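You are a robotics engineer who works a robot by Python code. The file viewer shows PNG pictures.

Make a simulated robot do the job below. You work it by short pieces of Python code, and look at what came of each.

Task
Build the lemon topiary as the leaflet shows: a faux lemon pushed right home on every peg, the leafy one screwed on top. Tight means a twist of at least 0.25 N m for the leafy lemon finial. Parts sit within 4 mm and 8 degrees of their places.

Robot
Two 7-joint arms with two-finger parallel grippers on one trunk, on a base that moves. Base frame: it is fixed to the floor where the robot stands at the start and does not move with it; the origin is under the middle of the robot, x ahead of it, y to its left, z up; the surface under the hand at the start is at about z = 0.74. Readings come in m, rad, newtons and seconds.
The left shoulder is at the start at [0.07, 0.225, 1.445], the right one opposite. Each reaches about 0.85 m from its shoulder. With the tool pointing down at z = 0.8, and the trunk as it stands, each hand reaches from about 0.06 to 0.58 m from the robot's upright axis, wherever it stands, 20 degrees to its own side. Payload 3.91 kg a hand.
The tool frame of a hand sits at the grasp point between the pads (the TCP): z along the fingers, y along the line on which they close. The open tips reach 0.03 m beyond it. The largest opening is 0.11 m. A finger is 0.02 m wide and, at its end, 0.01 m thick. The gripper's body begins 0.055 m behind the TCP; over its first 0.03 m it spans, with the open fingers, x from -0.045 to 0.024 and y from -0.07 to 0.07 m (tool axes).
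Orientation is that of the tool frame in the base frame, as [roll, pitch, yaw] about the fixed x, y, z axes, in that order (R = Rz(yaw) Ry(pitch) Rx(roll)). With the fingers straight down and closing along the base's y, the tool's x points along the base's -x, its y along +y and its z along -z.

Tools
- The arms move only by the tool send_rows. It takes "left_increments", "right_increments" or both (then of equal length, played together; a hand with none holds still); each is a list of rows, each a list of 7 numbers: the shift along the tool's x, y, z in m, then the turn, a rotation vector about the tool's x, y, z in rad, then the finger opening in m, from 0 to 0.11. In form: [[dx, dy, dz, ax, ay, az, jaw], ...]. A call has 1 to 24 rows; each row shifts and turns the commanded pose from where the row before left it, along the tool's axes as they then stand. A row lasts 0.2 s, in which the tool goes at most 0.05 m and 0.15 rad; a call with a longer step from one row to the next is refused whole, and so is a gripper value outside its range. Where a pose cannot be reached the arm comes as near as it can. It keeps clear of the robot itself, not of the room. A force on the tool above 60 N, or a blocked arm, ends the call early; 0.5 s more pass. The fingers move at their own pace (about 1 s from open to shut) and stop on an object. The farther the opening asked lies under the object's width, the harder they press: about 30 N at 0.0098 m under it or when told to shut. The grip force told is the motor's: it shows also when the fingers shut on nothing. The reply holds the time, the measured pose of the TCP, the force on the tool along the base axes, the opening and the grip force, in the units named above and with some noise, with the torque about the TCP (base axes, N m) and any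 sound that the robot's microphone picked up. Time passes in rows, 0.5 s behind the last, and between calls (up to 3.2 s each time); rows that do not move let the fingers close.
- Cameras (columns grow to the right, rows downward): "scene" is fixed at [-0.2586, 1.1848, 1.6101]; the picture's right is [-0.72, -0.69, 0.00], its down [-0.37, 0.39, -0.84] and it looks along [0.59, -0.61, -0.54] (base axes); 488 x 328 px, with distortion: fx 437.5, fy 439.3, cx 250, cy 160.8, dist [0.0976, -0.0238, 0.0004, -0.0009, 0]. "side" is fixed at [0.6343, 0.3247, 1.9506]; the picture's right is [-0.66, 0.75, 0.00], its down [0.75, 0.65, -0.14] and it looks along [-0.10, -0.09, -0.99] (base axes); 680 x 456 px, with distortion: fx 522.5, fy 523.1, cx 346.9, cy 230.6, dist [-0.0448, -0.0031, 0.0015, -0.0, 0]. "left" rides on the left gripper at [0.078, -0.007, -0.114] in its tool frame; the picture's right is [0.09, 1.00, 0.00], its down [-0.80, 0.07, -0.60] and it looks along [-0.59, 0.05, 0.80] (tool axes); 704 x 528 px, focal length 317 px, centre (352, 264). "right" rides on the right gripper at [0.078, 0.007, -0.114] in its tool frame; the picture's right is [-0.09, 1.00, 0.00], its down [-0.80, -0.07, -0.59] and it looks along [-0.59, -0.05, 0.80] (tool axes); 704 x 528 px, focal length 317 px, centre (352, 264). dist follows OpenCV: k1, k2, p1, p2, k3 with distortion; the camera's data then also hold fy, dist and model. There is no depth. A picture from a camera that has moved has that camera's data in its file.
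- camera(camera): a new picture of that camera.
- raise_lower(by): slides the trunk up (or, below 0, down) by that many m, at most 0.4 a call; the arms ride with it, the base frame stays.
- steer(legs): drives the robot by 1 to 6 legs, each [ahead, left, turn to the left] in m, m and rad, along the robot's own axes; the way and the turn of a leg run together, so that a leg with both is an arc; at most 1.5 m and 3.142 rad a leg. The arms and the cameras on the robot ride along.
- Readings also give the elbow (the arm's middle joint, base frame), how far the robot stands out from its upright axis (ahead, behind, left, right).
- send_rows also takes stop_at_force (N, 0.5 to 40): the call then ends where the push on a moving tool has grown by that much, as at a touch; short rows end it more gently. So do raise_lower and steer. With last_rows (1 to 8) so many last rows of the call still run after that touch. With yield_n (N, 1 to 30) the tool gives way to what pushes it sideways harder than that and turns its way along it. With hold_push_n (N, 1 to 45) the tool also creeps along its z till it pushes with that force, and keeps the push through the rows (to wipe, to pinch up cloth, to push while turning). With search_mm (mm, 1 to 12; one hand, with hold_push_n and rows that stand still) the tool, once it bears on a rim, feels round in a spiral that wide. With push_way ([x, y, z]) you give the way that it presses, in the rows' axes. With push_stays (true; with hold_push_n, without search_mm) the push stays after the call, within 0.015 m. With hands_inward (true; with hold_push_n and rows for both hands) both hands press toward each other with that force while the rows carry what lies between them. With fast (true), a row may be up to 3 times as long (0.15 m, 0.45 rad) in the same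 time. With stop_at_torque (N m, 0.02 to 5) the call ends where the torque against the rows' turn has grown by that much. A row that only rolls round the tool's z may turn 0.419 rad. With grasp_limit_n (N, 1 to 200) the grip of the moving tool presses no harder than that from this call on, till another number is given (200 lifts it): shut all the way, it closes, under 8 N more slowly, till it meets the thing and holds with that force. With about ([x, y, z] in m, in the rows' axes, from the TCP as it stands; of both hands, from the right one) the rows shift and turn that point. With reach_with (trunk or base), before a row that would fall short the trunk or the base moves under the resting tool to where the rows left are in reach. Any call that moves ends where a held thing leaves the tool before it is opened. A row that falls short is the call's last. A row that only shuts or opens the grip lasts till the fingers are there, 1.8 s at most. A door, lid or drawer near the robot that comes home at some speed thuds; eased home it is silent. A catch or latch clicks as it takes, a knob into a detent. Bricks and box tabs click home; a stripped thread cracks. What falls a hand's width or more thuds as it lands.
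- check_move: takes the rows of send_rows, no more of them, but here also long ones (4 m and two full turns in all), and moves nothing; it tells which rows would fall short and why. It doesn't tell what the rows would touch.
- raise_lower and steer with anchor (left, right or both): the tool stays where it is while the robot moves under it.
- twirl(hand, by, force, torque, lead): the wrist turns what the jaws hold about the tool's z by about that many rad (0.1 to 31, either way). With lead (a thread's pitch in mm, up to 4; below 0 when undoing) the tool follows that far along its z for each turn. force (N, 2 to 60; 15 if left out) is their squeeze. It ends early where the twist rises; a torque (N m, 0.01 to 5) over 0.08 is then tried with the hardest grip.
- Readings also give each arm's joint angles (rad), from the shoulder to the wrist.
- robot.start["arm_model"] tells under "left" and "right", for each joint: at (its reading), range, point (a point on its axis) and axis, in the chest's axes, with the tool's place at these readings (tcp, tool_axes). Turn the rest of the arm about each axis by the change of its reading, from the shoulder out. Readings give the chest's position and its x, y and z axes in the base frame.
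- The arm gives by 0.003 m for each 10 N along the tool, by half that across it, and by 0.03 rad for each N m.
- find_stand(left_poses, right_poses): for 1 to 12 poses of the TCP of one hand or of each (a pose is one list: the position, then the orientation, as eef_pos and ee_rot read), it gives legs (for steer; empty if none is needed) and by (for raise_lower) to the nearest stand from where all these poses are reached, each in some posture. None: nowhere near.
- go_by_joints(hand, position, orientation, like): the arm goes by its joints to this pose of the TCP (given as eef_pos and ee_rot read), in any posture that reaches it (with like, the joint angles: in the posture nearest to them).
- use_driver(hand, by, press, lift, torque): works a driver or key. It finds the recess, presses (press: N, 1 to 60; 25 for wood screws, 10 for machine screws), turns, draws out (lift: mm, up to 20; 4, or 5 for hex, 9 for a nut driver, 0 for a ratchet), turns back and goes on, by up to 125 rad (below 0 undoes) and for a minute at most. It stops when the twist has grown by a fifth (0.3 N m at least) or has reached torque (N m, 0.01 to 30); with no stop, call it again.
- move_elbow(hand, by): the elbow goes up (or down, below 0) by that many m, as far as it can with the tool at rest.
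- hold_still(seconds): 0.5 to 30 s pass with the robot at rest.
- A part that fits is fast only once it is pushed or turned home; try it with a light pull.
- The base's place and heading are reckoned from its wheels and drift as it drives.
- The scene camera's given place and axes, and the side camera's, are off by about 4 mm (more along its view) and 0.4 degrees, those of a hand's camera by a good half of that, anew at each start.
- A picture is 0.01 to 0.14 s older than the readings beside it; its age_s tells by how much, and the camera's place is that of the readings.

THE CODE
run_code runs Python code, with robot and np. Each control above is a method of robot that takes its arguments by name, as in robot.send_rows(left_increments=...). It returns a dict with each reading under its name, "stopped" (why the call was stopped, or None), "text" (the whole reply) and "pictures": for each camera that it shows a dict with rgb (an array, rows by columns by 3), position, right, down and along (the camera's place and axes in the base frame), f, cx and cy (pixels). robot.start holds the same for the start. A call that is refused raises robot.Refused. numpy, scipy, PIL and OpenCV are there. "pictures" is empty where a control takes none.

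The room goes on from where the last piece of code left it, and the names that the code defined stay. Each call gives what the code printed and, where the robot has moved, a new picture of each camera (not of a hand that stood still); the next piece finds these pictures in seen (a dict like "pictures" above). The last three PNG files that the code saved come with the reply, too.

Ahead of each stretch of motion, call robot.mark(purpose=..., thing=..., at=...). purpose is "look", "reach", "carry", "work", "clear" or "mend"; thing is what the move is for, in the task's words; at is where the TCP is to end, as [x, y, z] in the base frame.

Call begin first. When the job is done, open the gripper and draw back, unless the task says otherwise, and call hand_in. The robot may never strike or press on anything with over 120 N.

Request:
begin()

```text
The code runs in /workdir/runs/start0.
clock: 0.0
left_eef_pos: [0.4587, 0.219, 1.0833]
left_ee_rot: [-3.14, -0.001, -3.141]
left_wrist_force: [-0.2, 0.6, 0.1]
left_wrist_torque: [-0.02, 0.01, 0.0]
left_opening: 0.11
left_finger_force: 0.1
left_joint angles: [1.257, 0.852, -1.477, 1.742, -1.461, -0.229, 2.438]
left_elbow: [0.2742, 0.4407, 1.3821]
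right_eef_pos: [0.5348, -0.1625, 1.0323]
right_ee_rot: [-3.14, -0.001, -3.141]
right_wrist_force: [0.0, -0.5, 0.1]
right_wrist_torque: [0.03, 0.03, 0.0]
right_opening: 0.1099
right_finger_force: 0.0
right_joint angles: [0.326, -0.112, 0.045, 1.452, -0.541, -1.805, 0.52]
right_elbow: [0.1844, -0.1922, 1.17]
trunk travel left (down, up): [-0.94, 0.0]
robot x, y, heading: [0.0009, -0.0027, 0.002]
stands out: [0.586, 0.265, 0.509, 0.285]
chest position: [0.0067, 0.0026, 1.4459]
chest axes: [[1.0, 0.0, -0.0041], [0.0, 1.0, -0.0008], [0.0041, 0.0008, 1.0]]
at 0 s; pictures: scene, right, left, side
```

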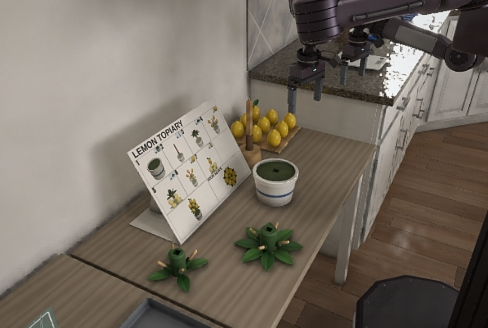

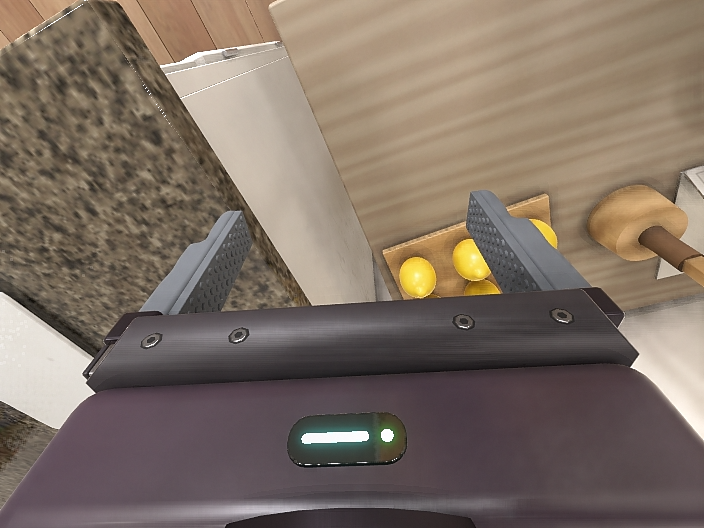

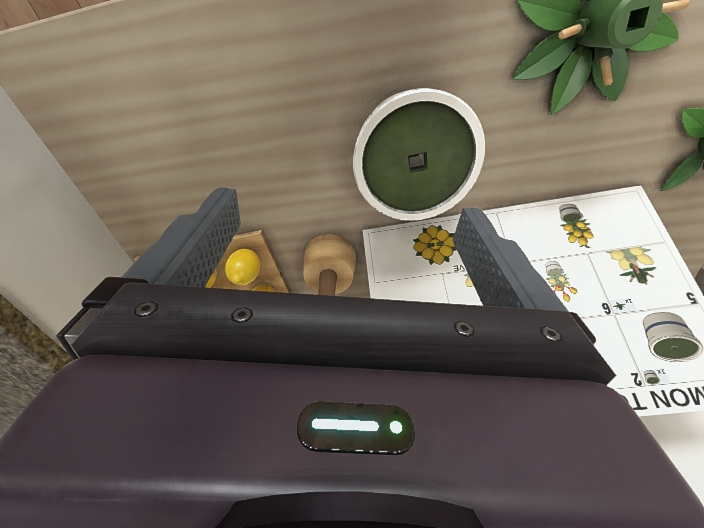

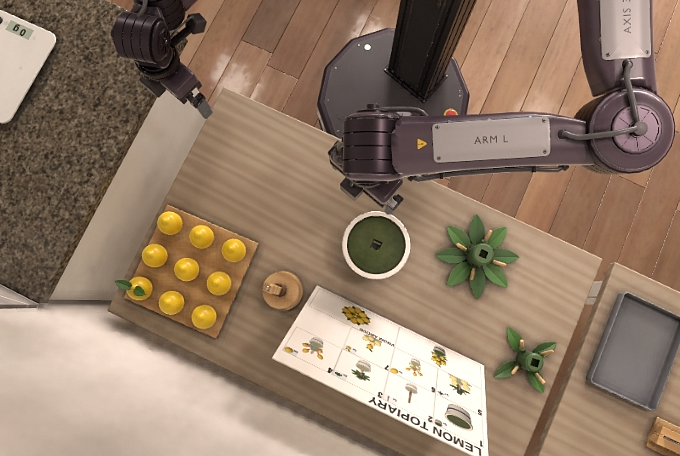

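```python
from PIL import Image
import cv2, json
S=robot.start
print(S.keys())
P=S['pictures']
for k,v in P.items():
    print(k,{a:(b if a!='rgb' else b.shape) for a,b in v.items()})
print(S['arm_model'])
def crop(pic,x0,y0,x1,y1,s,name,rot=0):
    im=Image.fromarray(pic['rgb'] if isinstance(pic,dict) else pic).crop((x0,y0,x1,y1))
    im=im.resize((int((x1-x0)*s),int((y1-y0)*s)),Image.BICUBIC)
    if rot: im=im.rotate(rot,expand=True,resample=Image.BICUBIC)
    im.save(name)
crop(P['scene'],110,80,330,310,5,'a.png')
crop(P['side'],260,270,510,456,5,'b.png',rot=180+25)
crop(P['left'],350,170,704,430,4,'c.png',rot=180)
```

```text
dict_keys(['stopped', 'text', 'clock', 'left_eef_pos', 'left_ee_rot', 'left_wrist_force', 'left_wrist_torque', 'left_opening', 'left_finger_force', 'left_joint angles', 'left_elbow', 'right_eef_pos', 'right_ee_rot', 'right_wrist_force', 'right_wrist_torque', 'right_opening', 'right_finger_force', 'right_joint angles', 'right_elbow', 'trunk travel left (down, up)', 'robot x, y, heading', 'stands out', 'chest position', 'chest axes', 'pictures', 'arm_model'])
scene {'position': array([-0.2586,  1.1848,  1.6101]), 'right': array([-0.719, -0.695,  0.   ]), 'down': array([-0.3732,  0.3861, -0.8436]), 'along': array([ 0.5863, -0.6065, -0.537 ]), 'f': 437.5, 'cx': 250.0, 'cy': 160.8, 'fy': 439.3, 'dist': array([ 0.0976, -0.0238,  0.0004, -0.0009,  0.    ]), 'model': 'radial', 'age_s': 0.063, 'rgb': (328, 488, 3)}
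right {'position': array([ 0.4582, -0.1536,  1.1468]), 'right': array([ 8.790e-02,  9.961e-01, -5.000e-04]), 'down': array([ 0.8024, -0.0705,  0.5925]), 'along': array([ 0.5902, -0.0524, -0.8056]), 'f': 317.3, 'cx': 352.0, 'cy': 264.0, 'age_s': 0.02, 'rgb': (528, 704, 3)}
left {'position': array([0.3793, 0.2123, 1.1947]), 'right': array([-8.710e-02,  9.962e-01, -1.000e-04]), 'down': array([0.8012, 0.0701, 0.5942]), 'along': array([ 0.592 ,  0.0517, -0.8043]), 'f': 317.3, 'cx': 352.0, 'cy': 264.0, 'age_s': 0.04, 'rgb': (528, 704, 3)}
side {'position': array([0.6343, 0.3247, 1.9506]), 'right': array([-0.6563,  0.7545,  0.    ]), 'down': array([ 0.7475,  0.6502, -0.1359]), 'along': array([-0.1026, -0.0892, -0.9907]), 'f': 522.5, 'cx': 346.9, 'cy': 230.6, 'fy': 523.1, 'dist': array([-0.0448, -0.0031,  0.0015, -0.    ,  0.    ]), 'model': 'radial', 'age_s': 0.087, 'rgb': (456, 680, 3)}
{'left': {'at': [1.25629, 0.85172, -1.47568, 1.74184, -1.46119, -0.22899, 2.4384], 'range': [[-1.15192, 2.96706], [-0.40143, 2.56563], [-2.56563, 2.56563], [0.03491, 2.51327], [-1.46608, 1.46608], [-2.00713, 2.00713], [-3.00197, 3.00197]], 'point': [[0.064, 0.1538, 0.0006], [0.064, 0.2238, 0.0007], [0.1205, 0.2915, -0.0174], [0.267, 0.4364, -0.0623], [0.4599, 0.2284, -0.096], [0.4475, 0.2175, -0.1691], [0.4479, 0.2175, -0.2241]], 'axis': [[0.0, -1.0, -0.0008], [0.3054, -0.0008, 0.9522], [-0.6272, -0.7526, 0.2005], [-0.236, -0.0617, -0.9698], [-0.7444, -0.63, 0.2212], [-0.6467, 0.7627, -0.004], [-0.0072, -0.0008, 1.0]], 'slides': [False, False, False, False, False, False, False], 'tcp': [0.4488, 0.2176, -0.3591], 'tool_axes': [[-1.0, -0.0002, -0.0072], [-0.0002, 1.0, 0.0008], [0.0072, 0.0008, -1.0]]}, 'right': {'at': [0.32585, -0.111, 0.04468, 1.45264, -0.54018, -1.80484, 0.52081], 'range': [[-1.15192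, 2.96706], [-0.40143, 2.56563], [-2.56563, 2.56563], [0.03491, 2.51327], [-1.46608, 1.46608], [-2.00713, 2.00713], [-3.00197, 3.00197]], 'point': [[0.064, -0.1562, 0.0003], [0.064, -0.2262, 0.0003], [0.093, -0.2162, -0.0843], [0.1796, -0.1936, -0.2754], [0.4625, -0.2002, -0.2361], [0.5257, -0.1639, -0.2182], [0.5261, -0.1639, -0.2732]], 'axis': [[0.0, -1.0, -0.0008], [-0.946, 0.0003, -0.3241], [0.3221, 0.1116, -0.9401], [-0.0064, -0.9927, -0.1201], [0.2082, 0.1161, -0.9712], [0.4975, -0.8675, 0.0029], [0.0072, 0.0007, -1.0]], 'slides': [False, False, False, False, False, False, False], 'tcp': [0.527, -0.1638, -0.4082], 'tool_axes': [[-1.0, 0.0001, -0.0072], [0.0001, 1.0, 0.0007], [0.0072, 0.0007, -1.0]]}}
at 0 s; pictures: a.png, b.png, c.png
```

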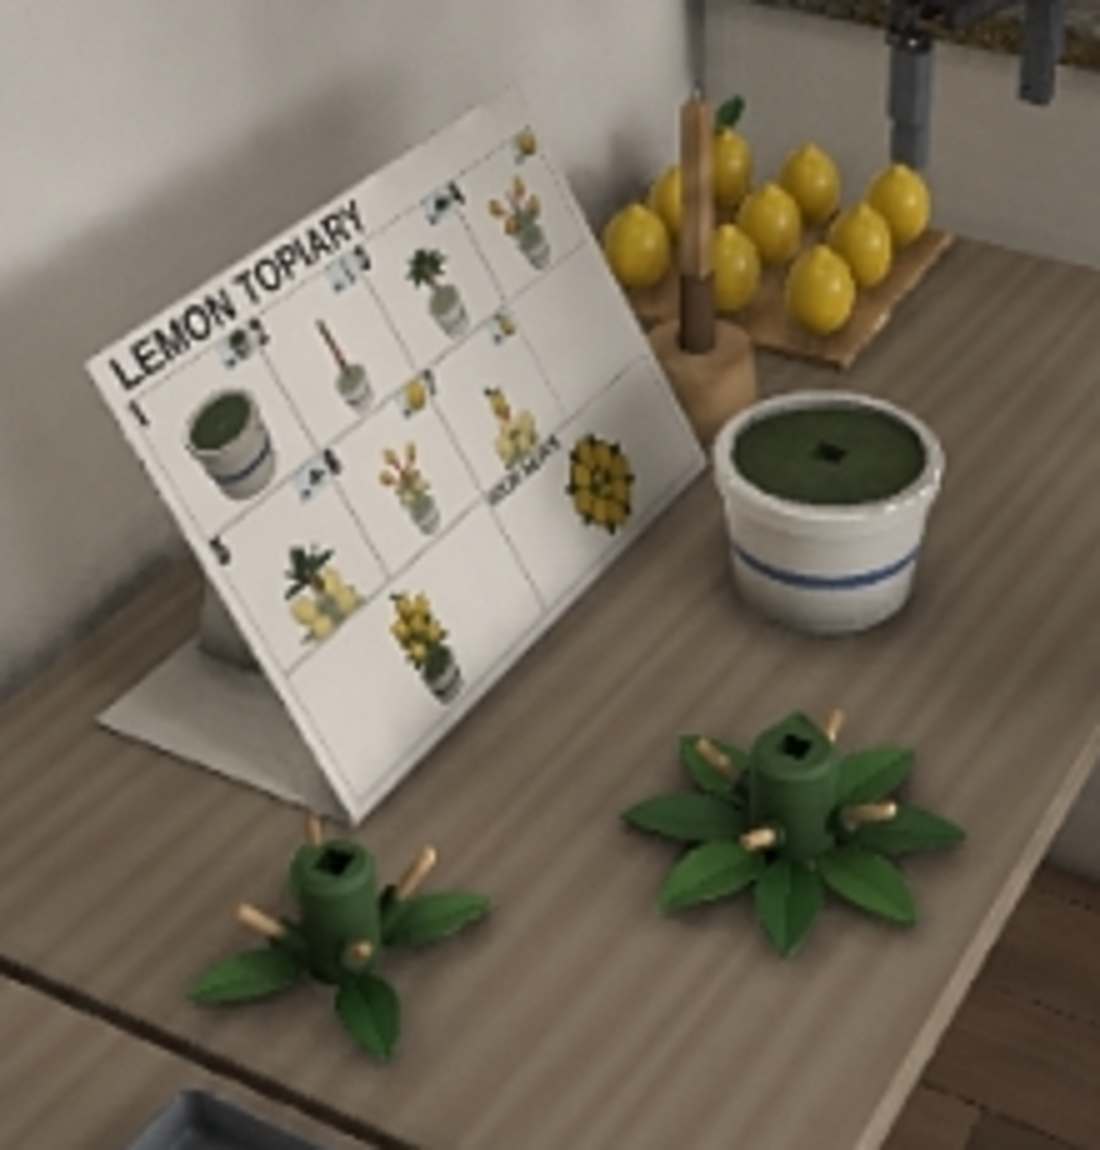

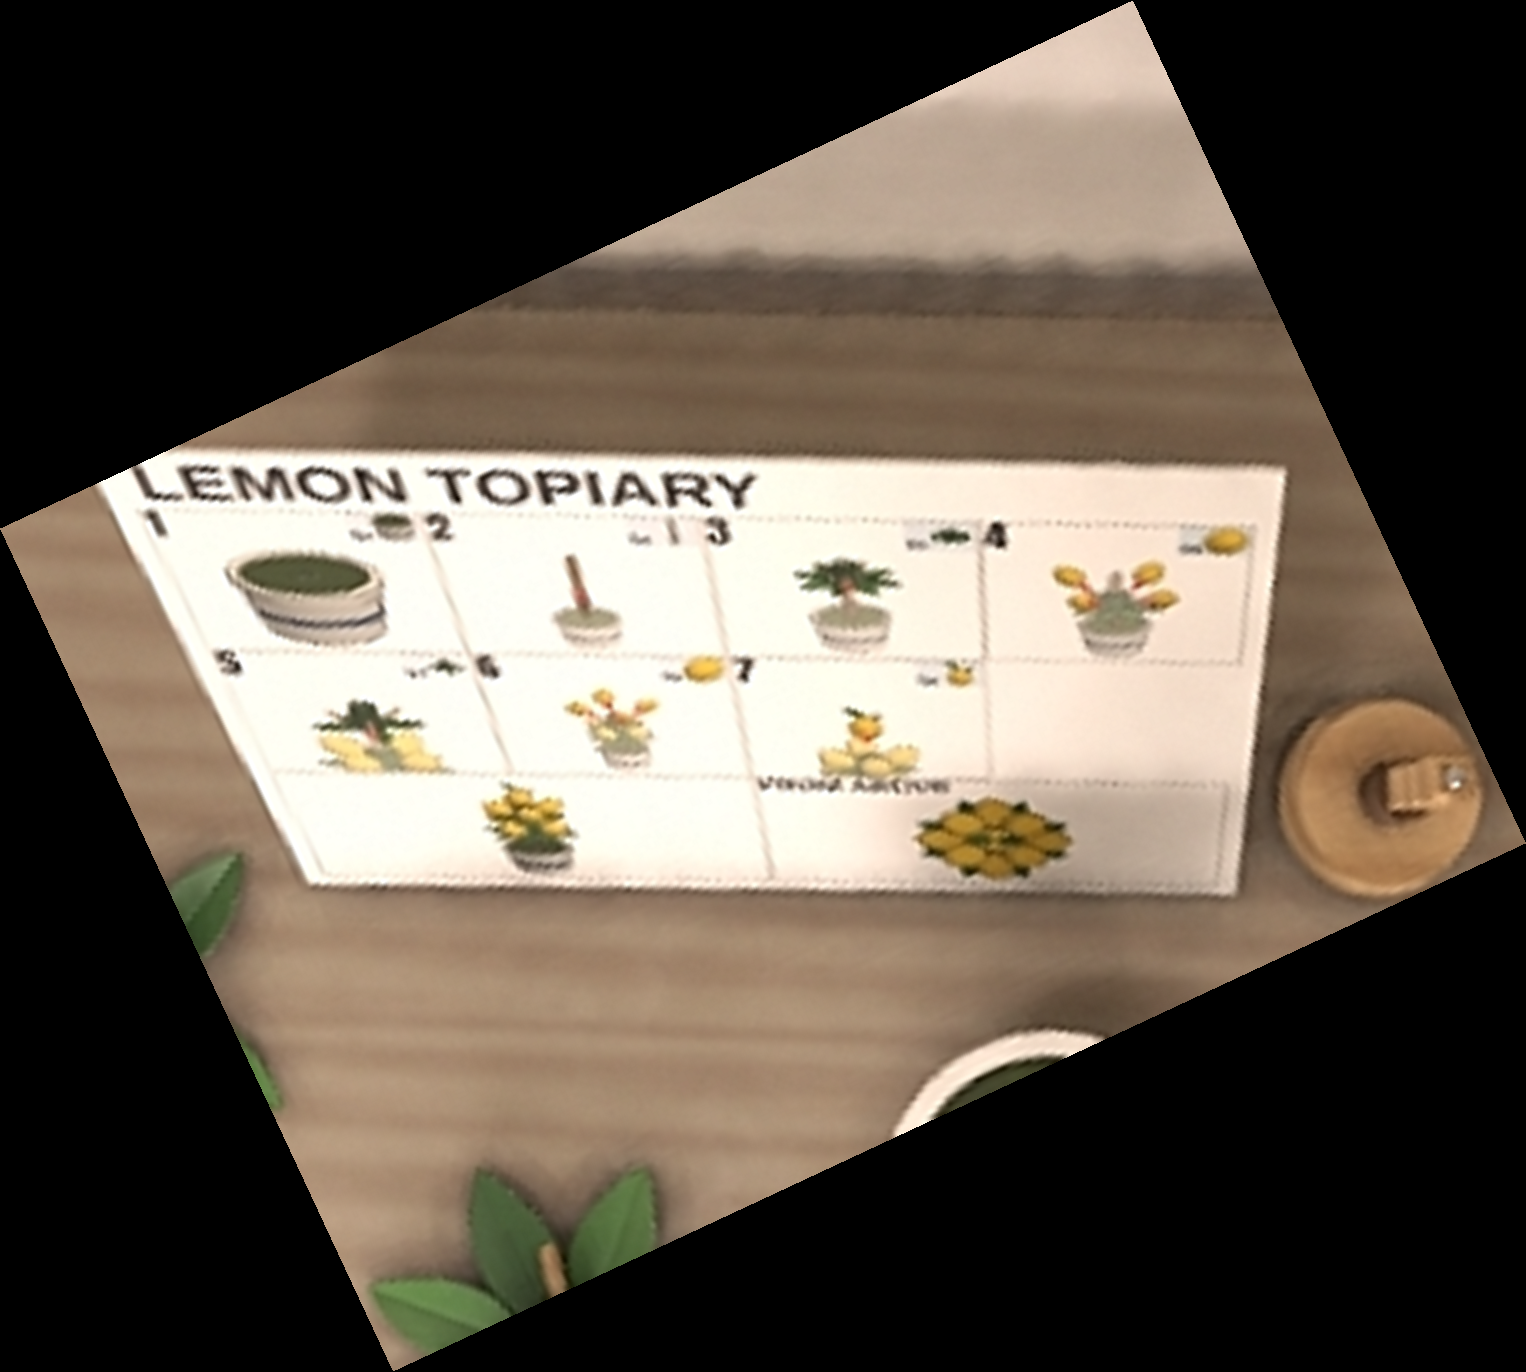

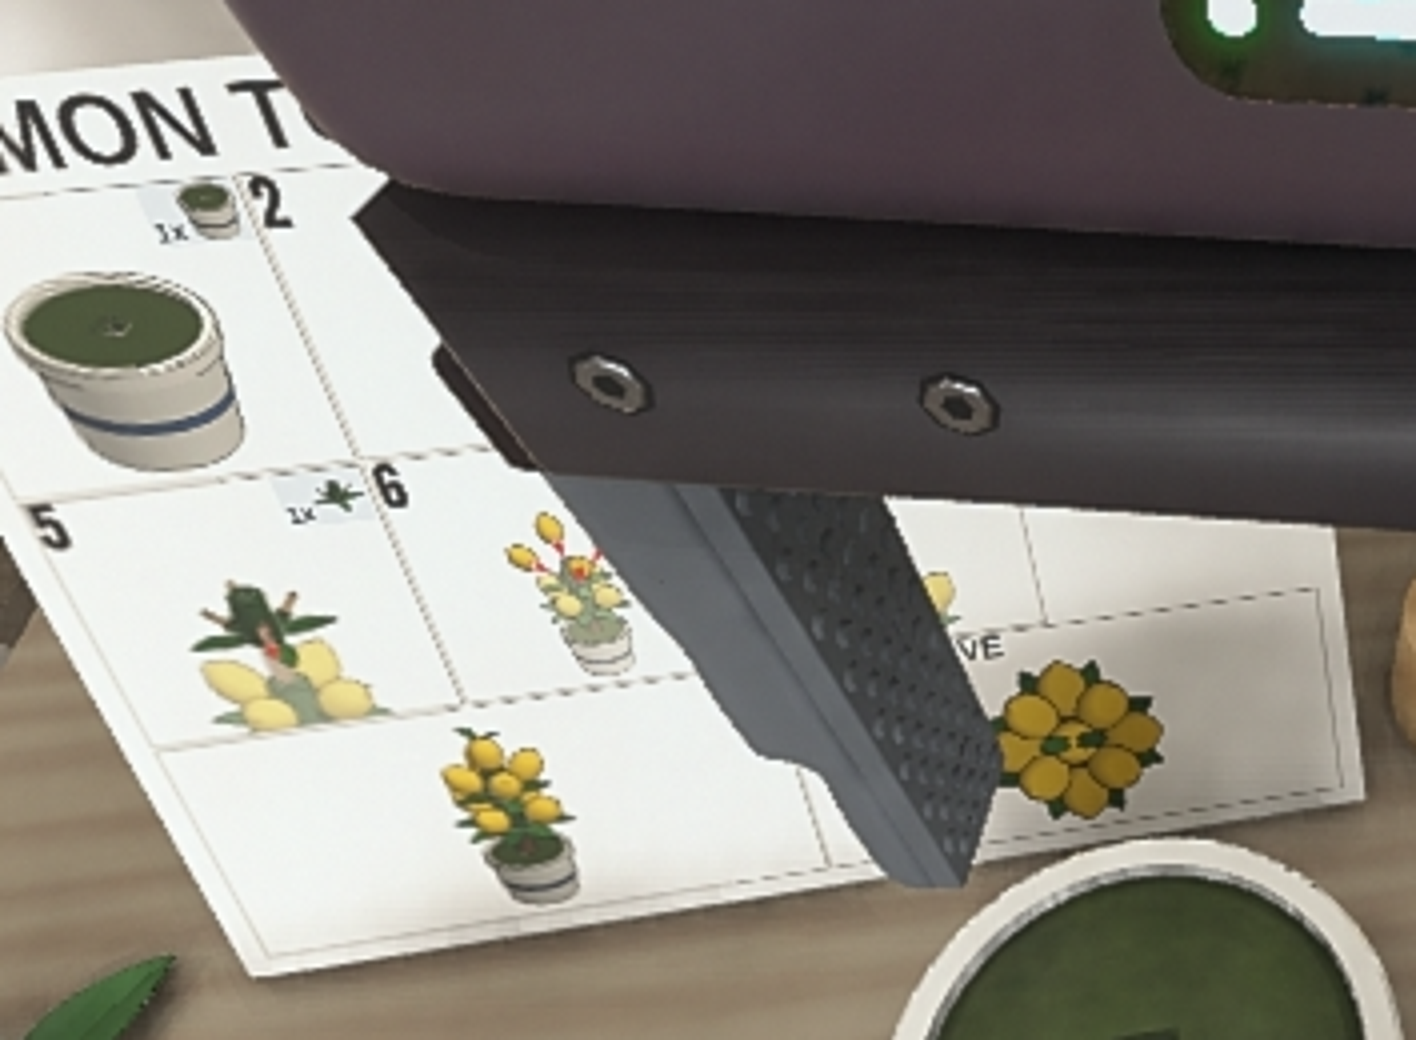

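```python
def avg(cam,n=6):
    acc=[];
    for i in range(n):
        r=robot.camera(camera=cam)
        p=r['pictures'][cam]; acc.append(p['rgb'].astype(np.float32))
    p=dict(p); p['rgb']=np.clip(np.mean(acc,0)+.5,0,255).astype(np.uint8)
    return p
A0={c:avg(c) for c in ['scene','side','left','right']}
print(robot.camera(camera='left')['text'])
crop(A0['side'],100,180,320,350,6,'a.png')
crop(A0['side'],330,195,570,405,6,'b.png')
crop(A0['scene'],215,85,315,215,10,'c.png')
```

```text
taken
at 0 s; pictures: a.png, b.png, c.png
```

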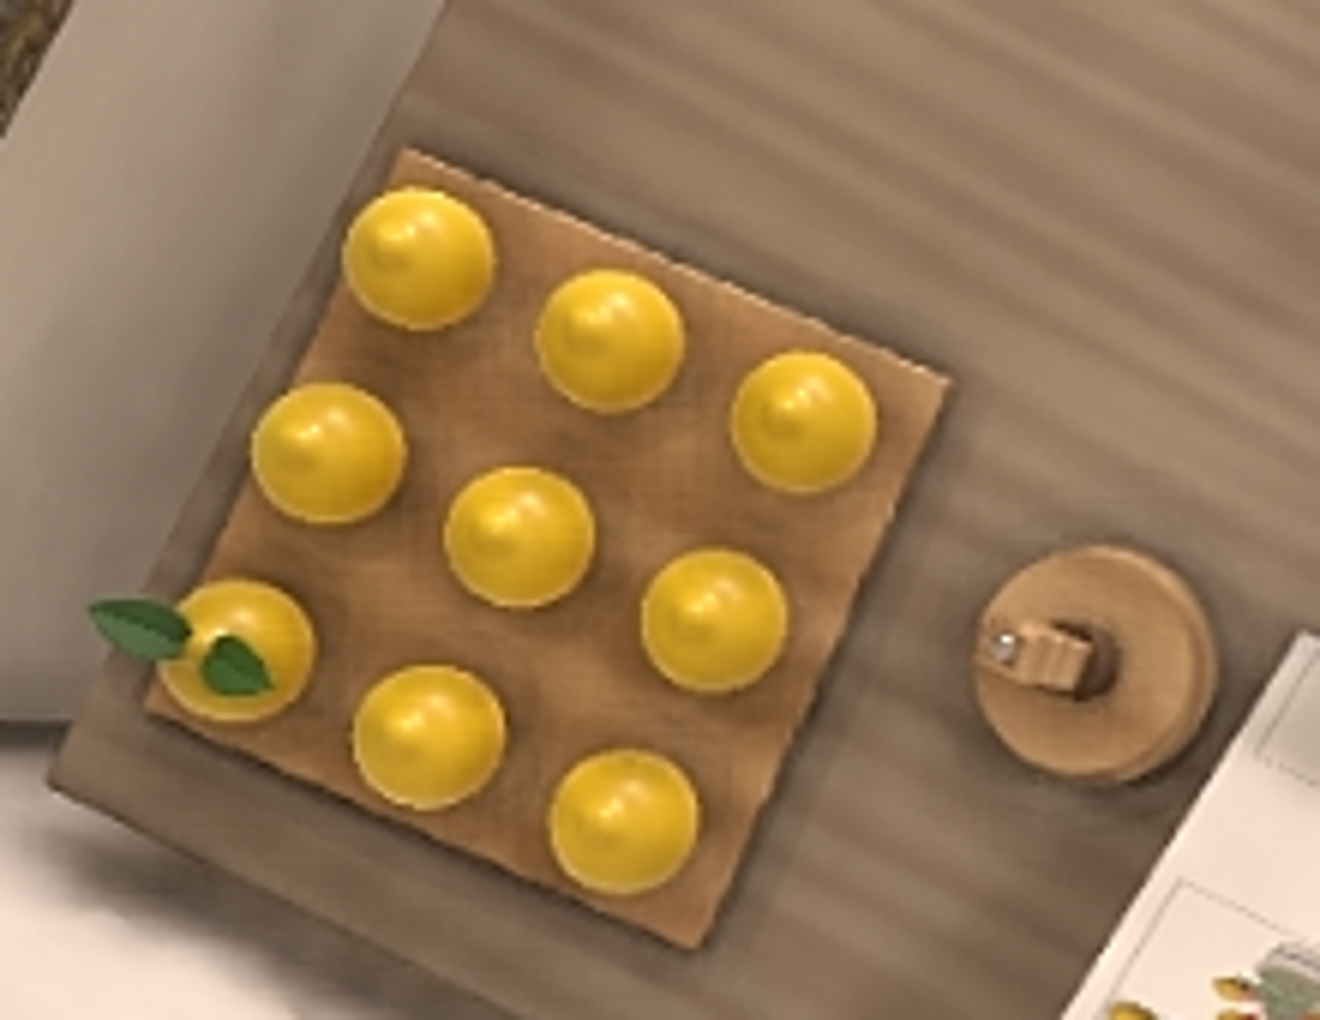

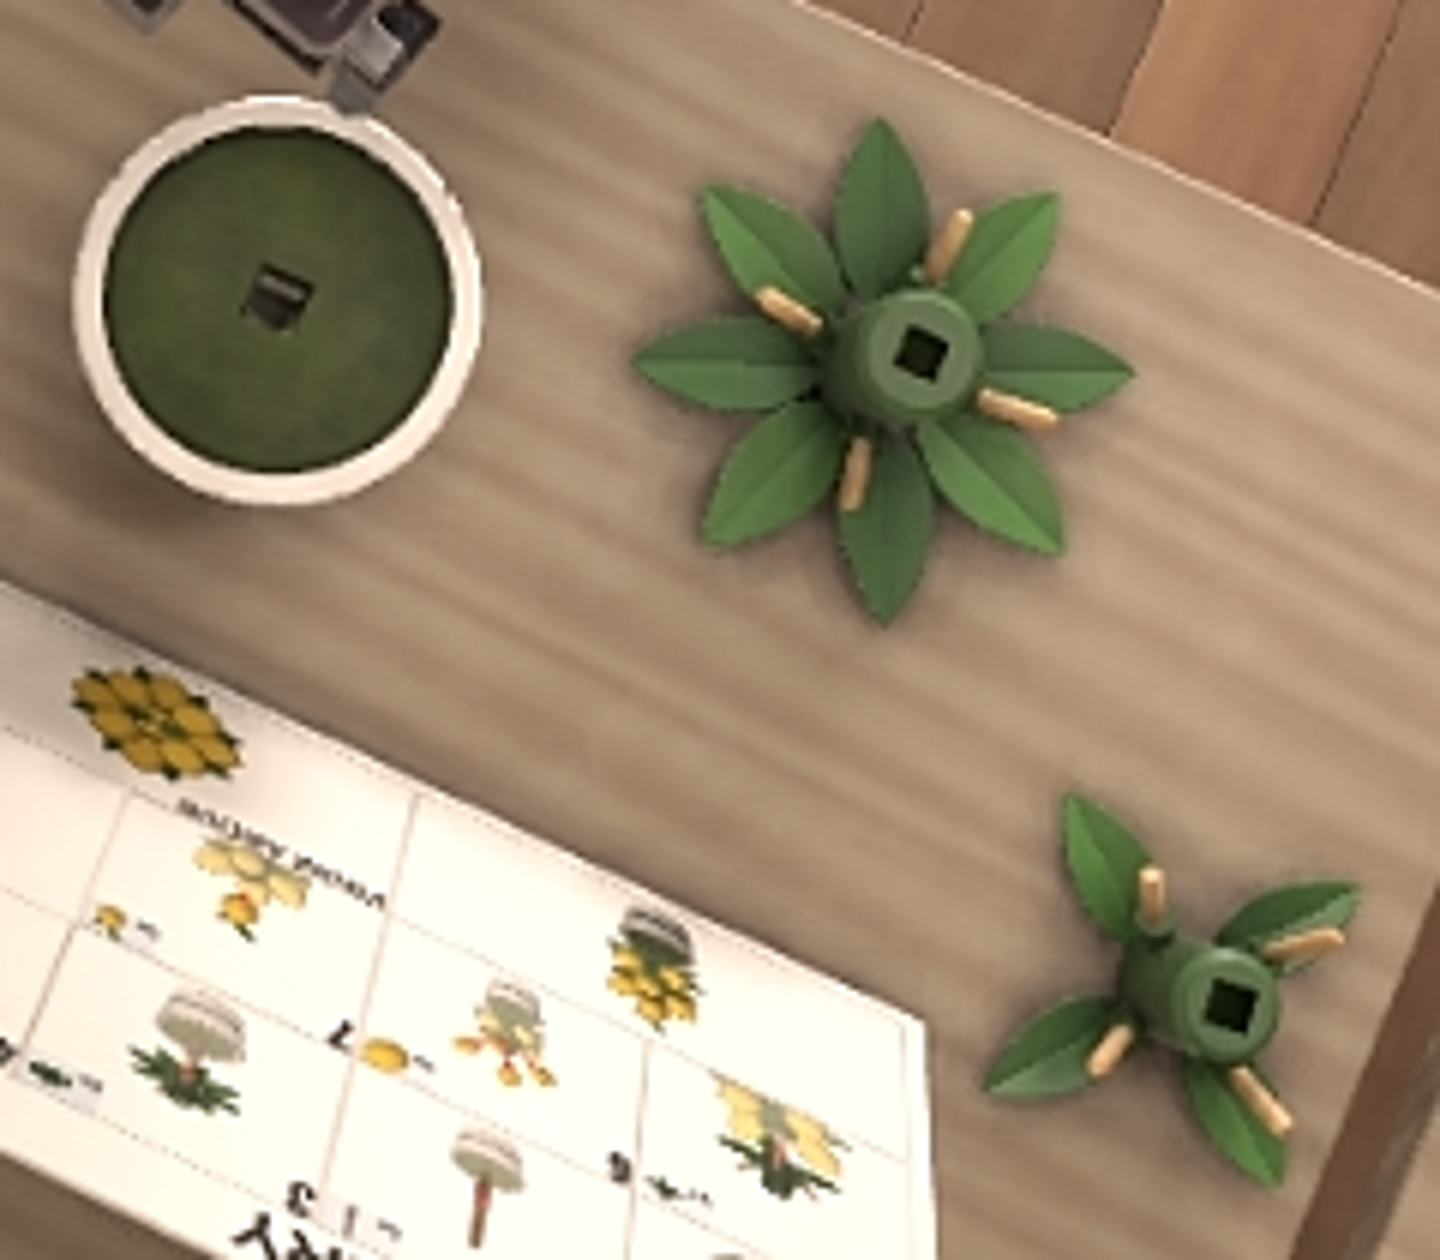

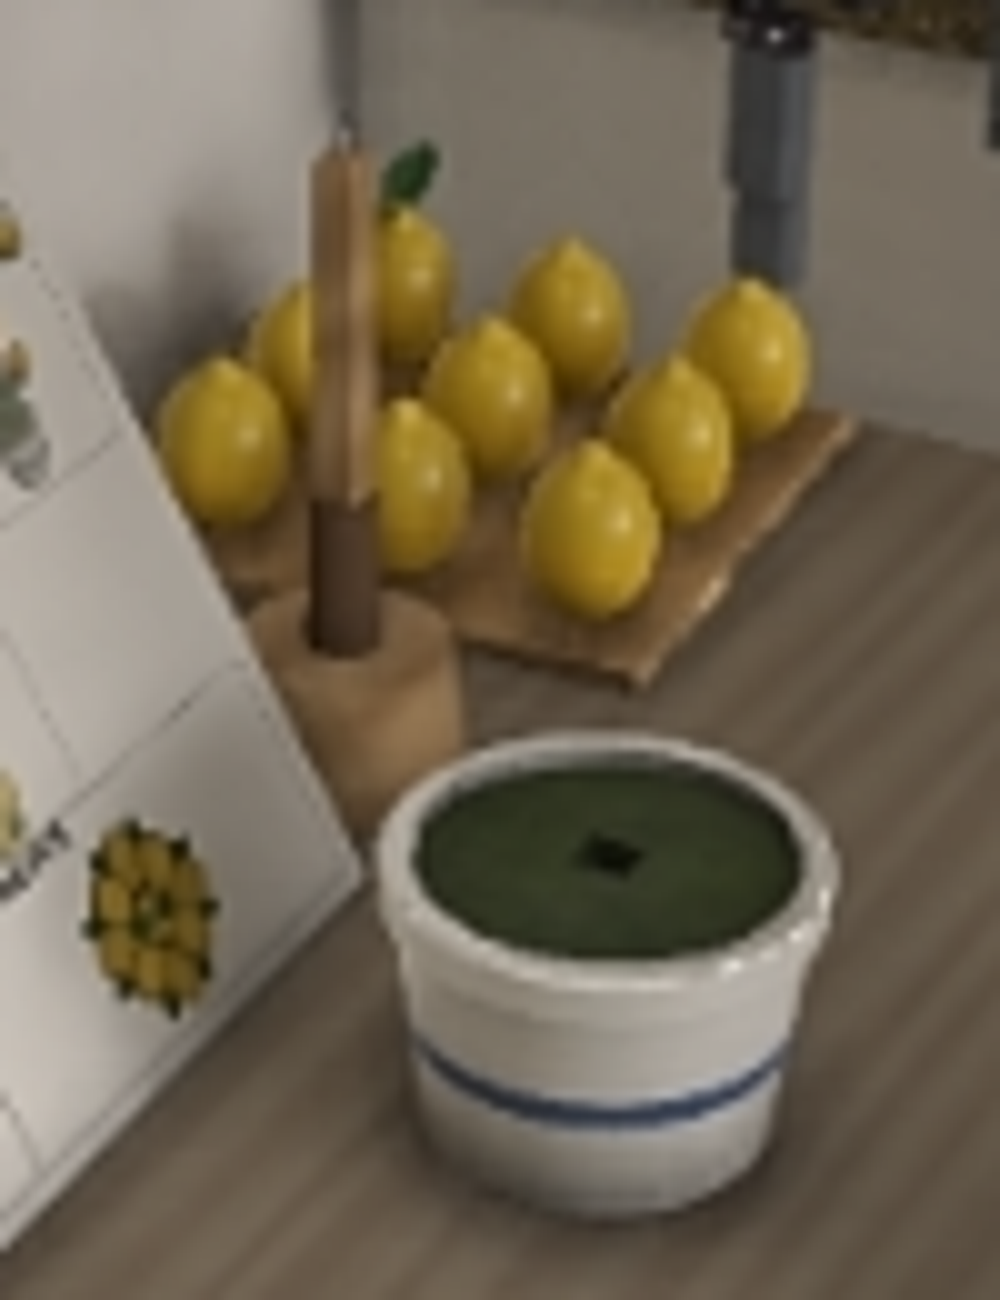

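```python
from scipy.spatial.transform import Rotation as Rot
from scipy.optimize import least_squares
np.set_printoptions(precision=4,suppress=True,linewidth=160)
def camR(p):
    M=np.array([p['right'],p['down'],p['along']],float)
    u,s,vt=np.linalg.svd(M); return u@vt
def camK(p): return np.array([[p['f'],0,p['cx']],[0,p.get('fy',p['f']),p['cy']],[0,0,1.]])
def proj(p,X):
    X=np.atleast_2d(np.array(X,float)); c=(X-p['position'])@camR(p).T
    x=c[:,0]/c[:,2]; y=c[:,1]/c[:,2]
    if p.get('dist') is not None:
        k1,k2,p1,p2,k3=p['dist']; r2=x*x+y*y; f=1+k1*r2+k2*r2**2+k3*r2**3
        x,y=x*f+2*p1*x*y+p2*(r2+2*x*x), y*f+p1*(r2+2*y*y)+2*p2*x*y
    return np.c_[p['cx']+p['f']*x,p['cy']+p.get('fy',p['f'])*y]
def ray(p,uv):
    uv=np.array(uv,float).reshape(-1,1,2)
    n=cv2.undistortPoints(uv,camK(p),np.array(p['dist']) if p.get('dist') is not None else None).reshape(-1,2)
    d=np.c_[n,np.ones(len(n))]@camR(p); d/=np.linalg.norm(d,axis=1)[:,None]
    return d if len(d)>1 else d[0]
def onz(p,uv,z):
    d=ray(p,uv); t=(z-p['position'][2])/d[...,2]
    return p['position']+d*np.array(t)[...,None]
def tri(obs):
    A=np.zeros((3,3));b=np.zeros(3)
    for p,uv in obs:
        d=ray(p,uv);M=np.eye(3)-np.outer(d,d);A+=M;b+=M@p['position']
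    X=np.linalg.solve(A,b)
    return X,[np.round(proj(p,X)[0]-uv,1).tolist() for p,uv in obs]
from PIL import ImageDraw
def zoom(pic,x0,y0,x1,y1,s,name,pts=None,lines=None,grid=10,gain=1.0,gamma=1.0):
    # pixel-centre coords: u -> (u+0.5-x0)*s
    a=pic['rgb'].astype(np.float32)/255
    a=np.clip((a*gain),0,1)**gamma
    im=Image.fromarray((a*255).astype(np.uint8)).crop((x0,y0,x1,y1)).resize((int((x1-x0)*s),int((y1-y0)*s)),Image.BICUBIC)
    d=ImageDraw.Draw(im)
    f=lambda u,v:((u+.5-x0)*s,(v+.5-y0)*s)
    if grid:
        for u in range((x0//grid+1)*grid,x1,grid):
            X=f(u,0)[0]; d.line([(X,0),(X,8)],fill=(255,0,255)); d.text((X+2,8),str(u),fill=(255,0,255))
        for v in range((y0//grid+1)*grid,y1,grid):
            Y=f(0,v)[1]; d.line([(0,Y),(8,Y)],fill=(255,0,255)); d.text((10,Y-5),str(v),fill=(255,0,255))
    if pts is not None:
        for u,v in np.atleast_2d(pts):
            X,Y=f(u,v); d.ellipse([X-2,Y-2,X+2,Y+2],outline=(255,0,0))
    if lines is not None:
        for L in lines:
            d.line([f(u,v) for u,v in L],fill=(0,255,255),width=1)
    im.save(name)
zoom(A0['left'],340,80,500,230,8,'a.png',gamma=.7)
zoom(A0['left'],500,0,704,200,6,'b.png',gamma=.7)
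zoom(A0['right'],370,160,704,320,4,'c.png')
```

```text
at 0 s; pictures: a.png, b.png, c.png
```

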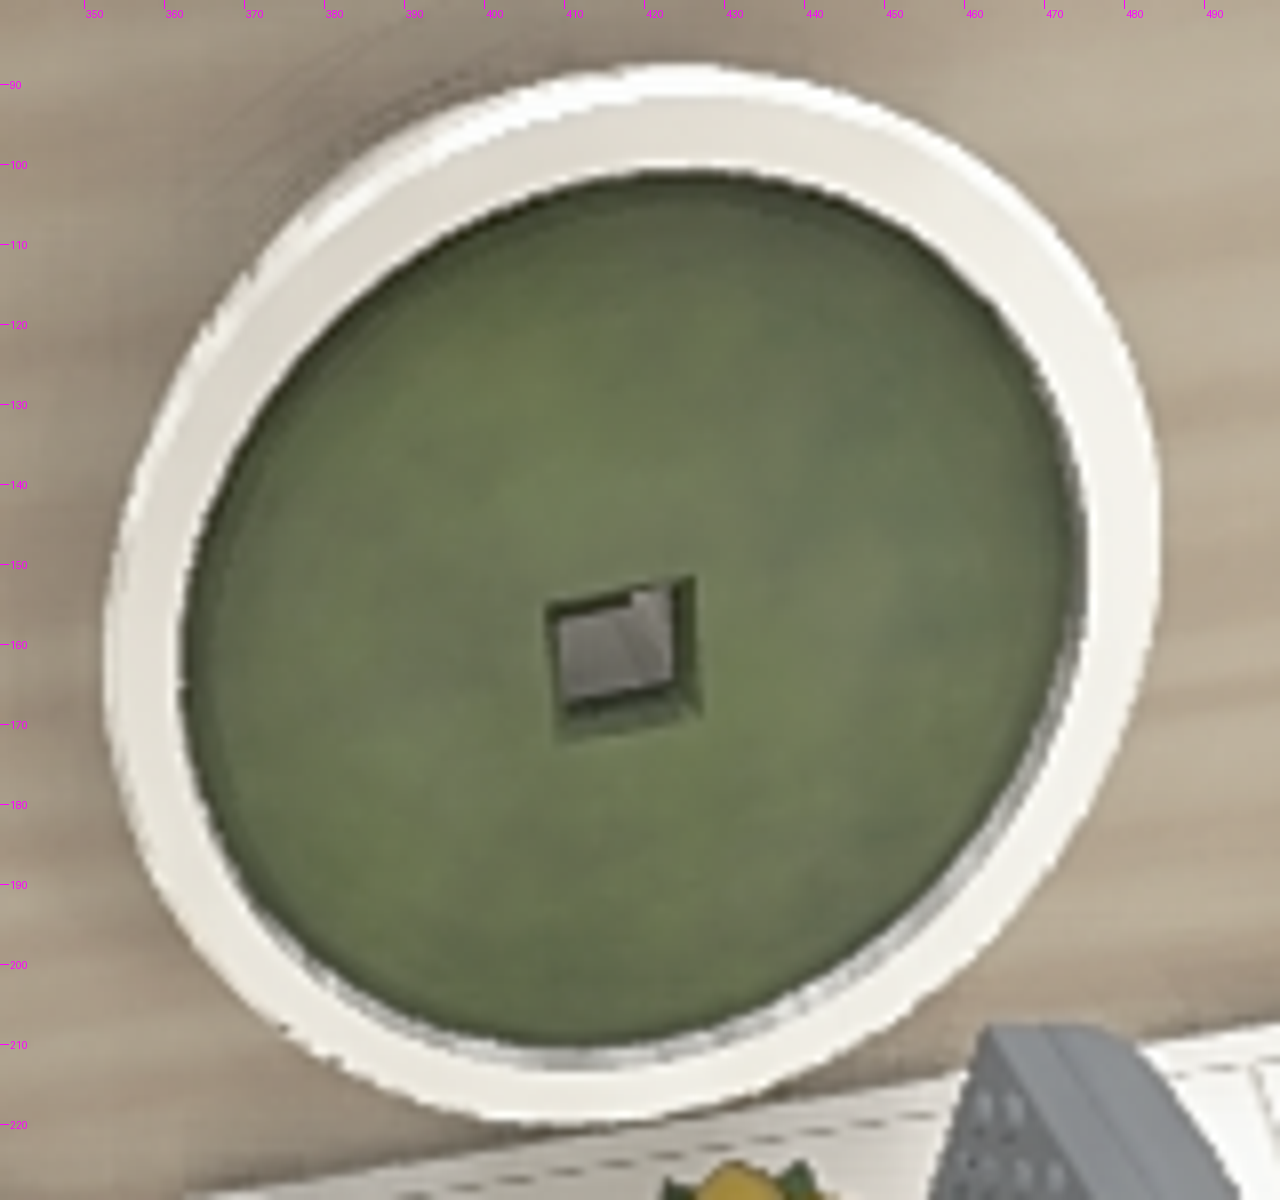

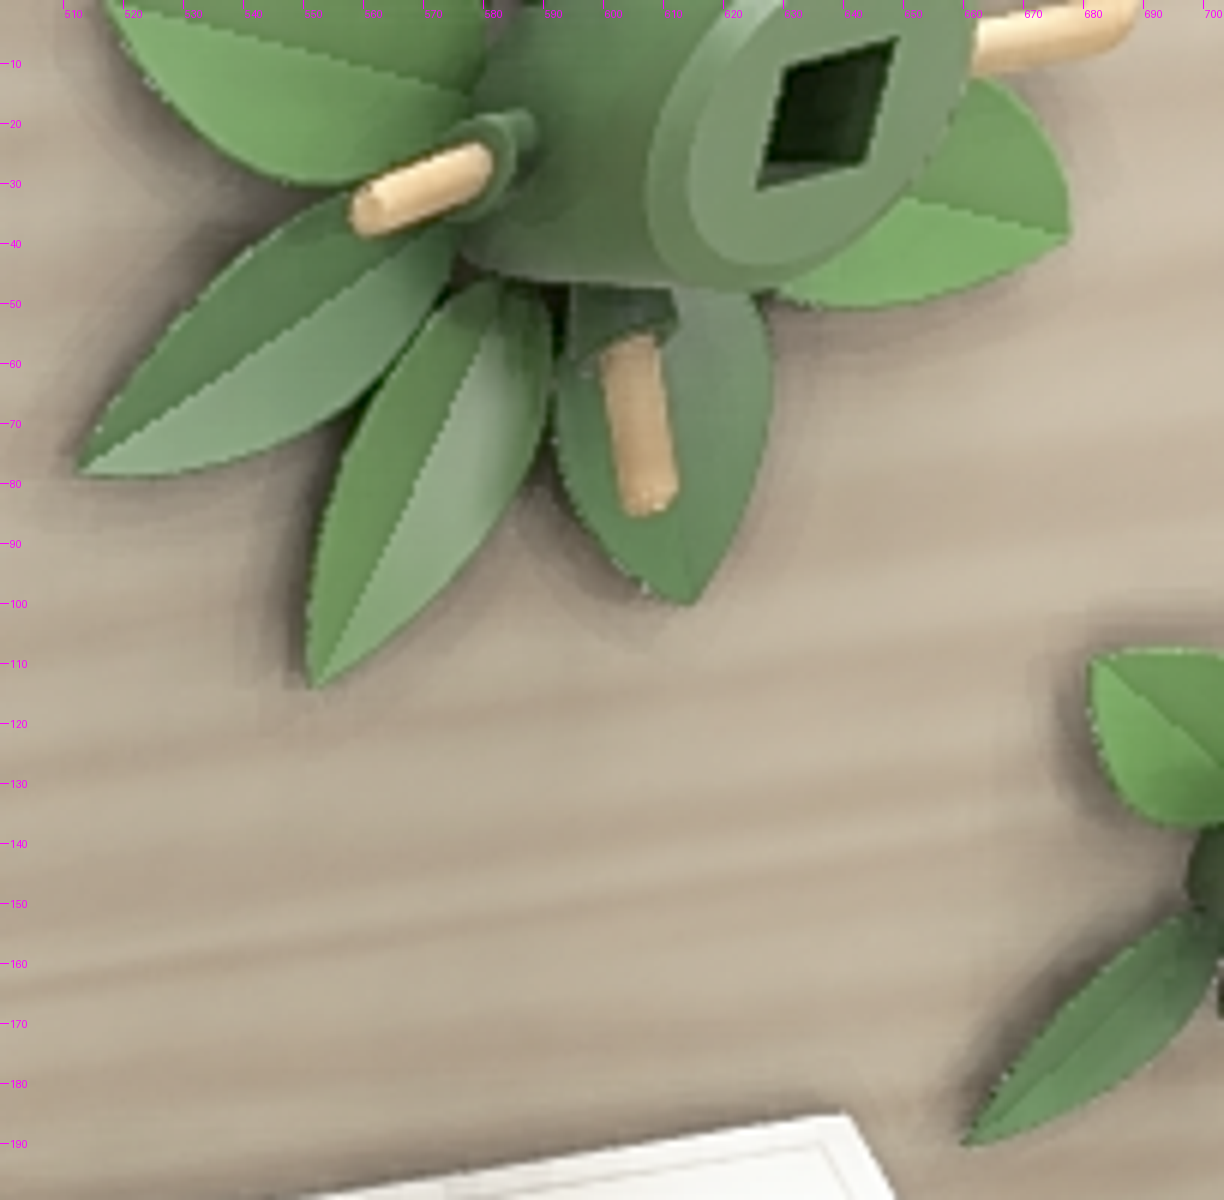

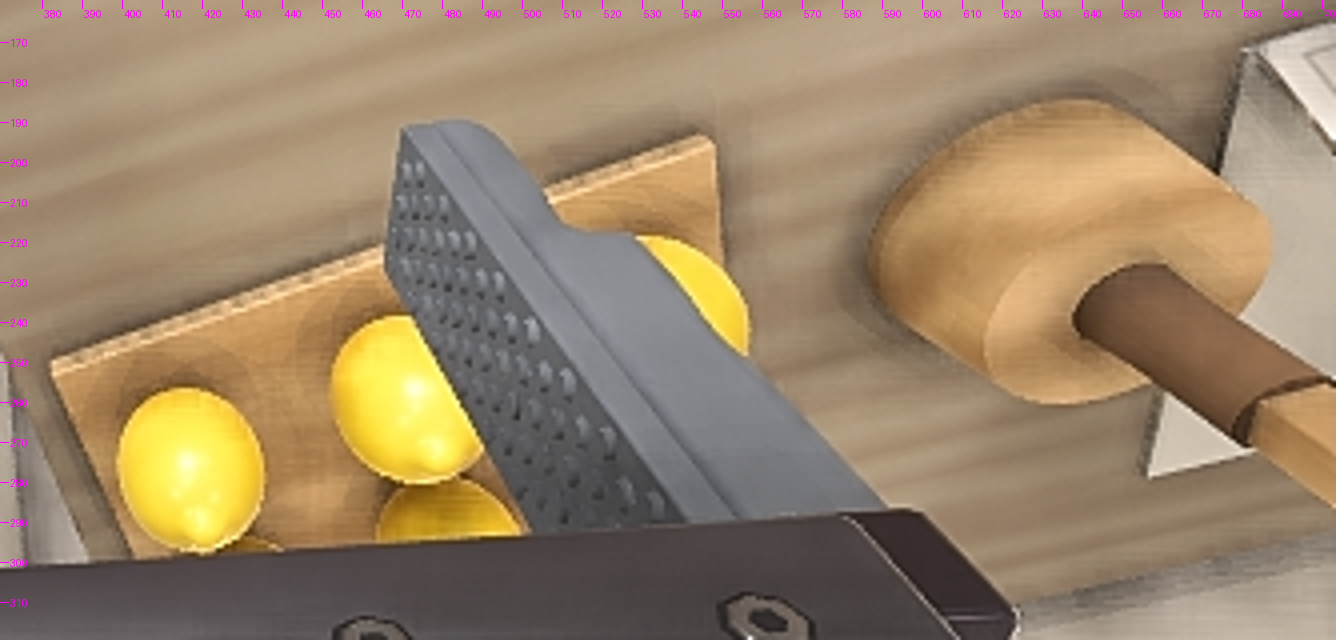

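```python
zoom(A0['scene'],130,205,320,305,7,'a.png',gamma=.7)
zoom(A0['side'],425,205,570,400,7,'b.png',gamma=.7)
zoom(A0['left'],200,215,380,305,8,'c.png')
```

```text
at 0 s; pictures: a.png, b.png, c.png
```

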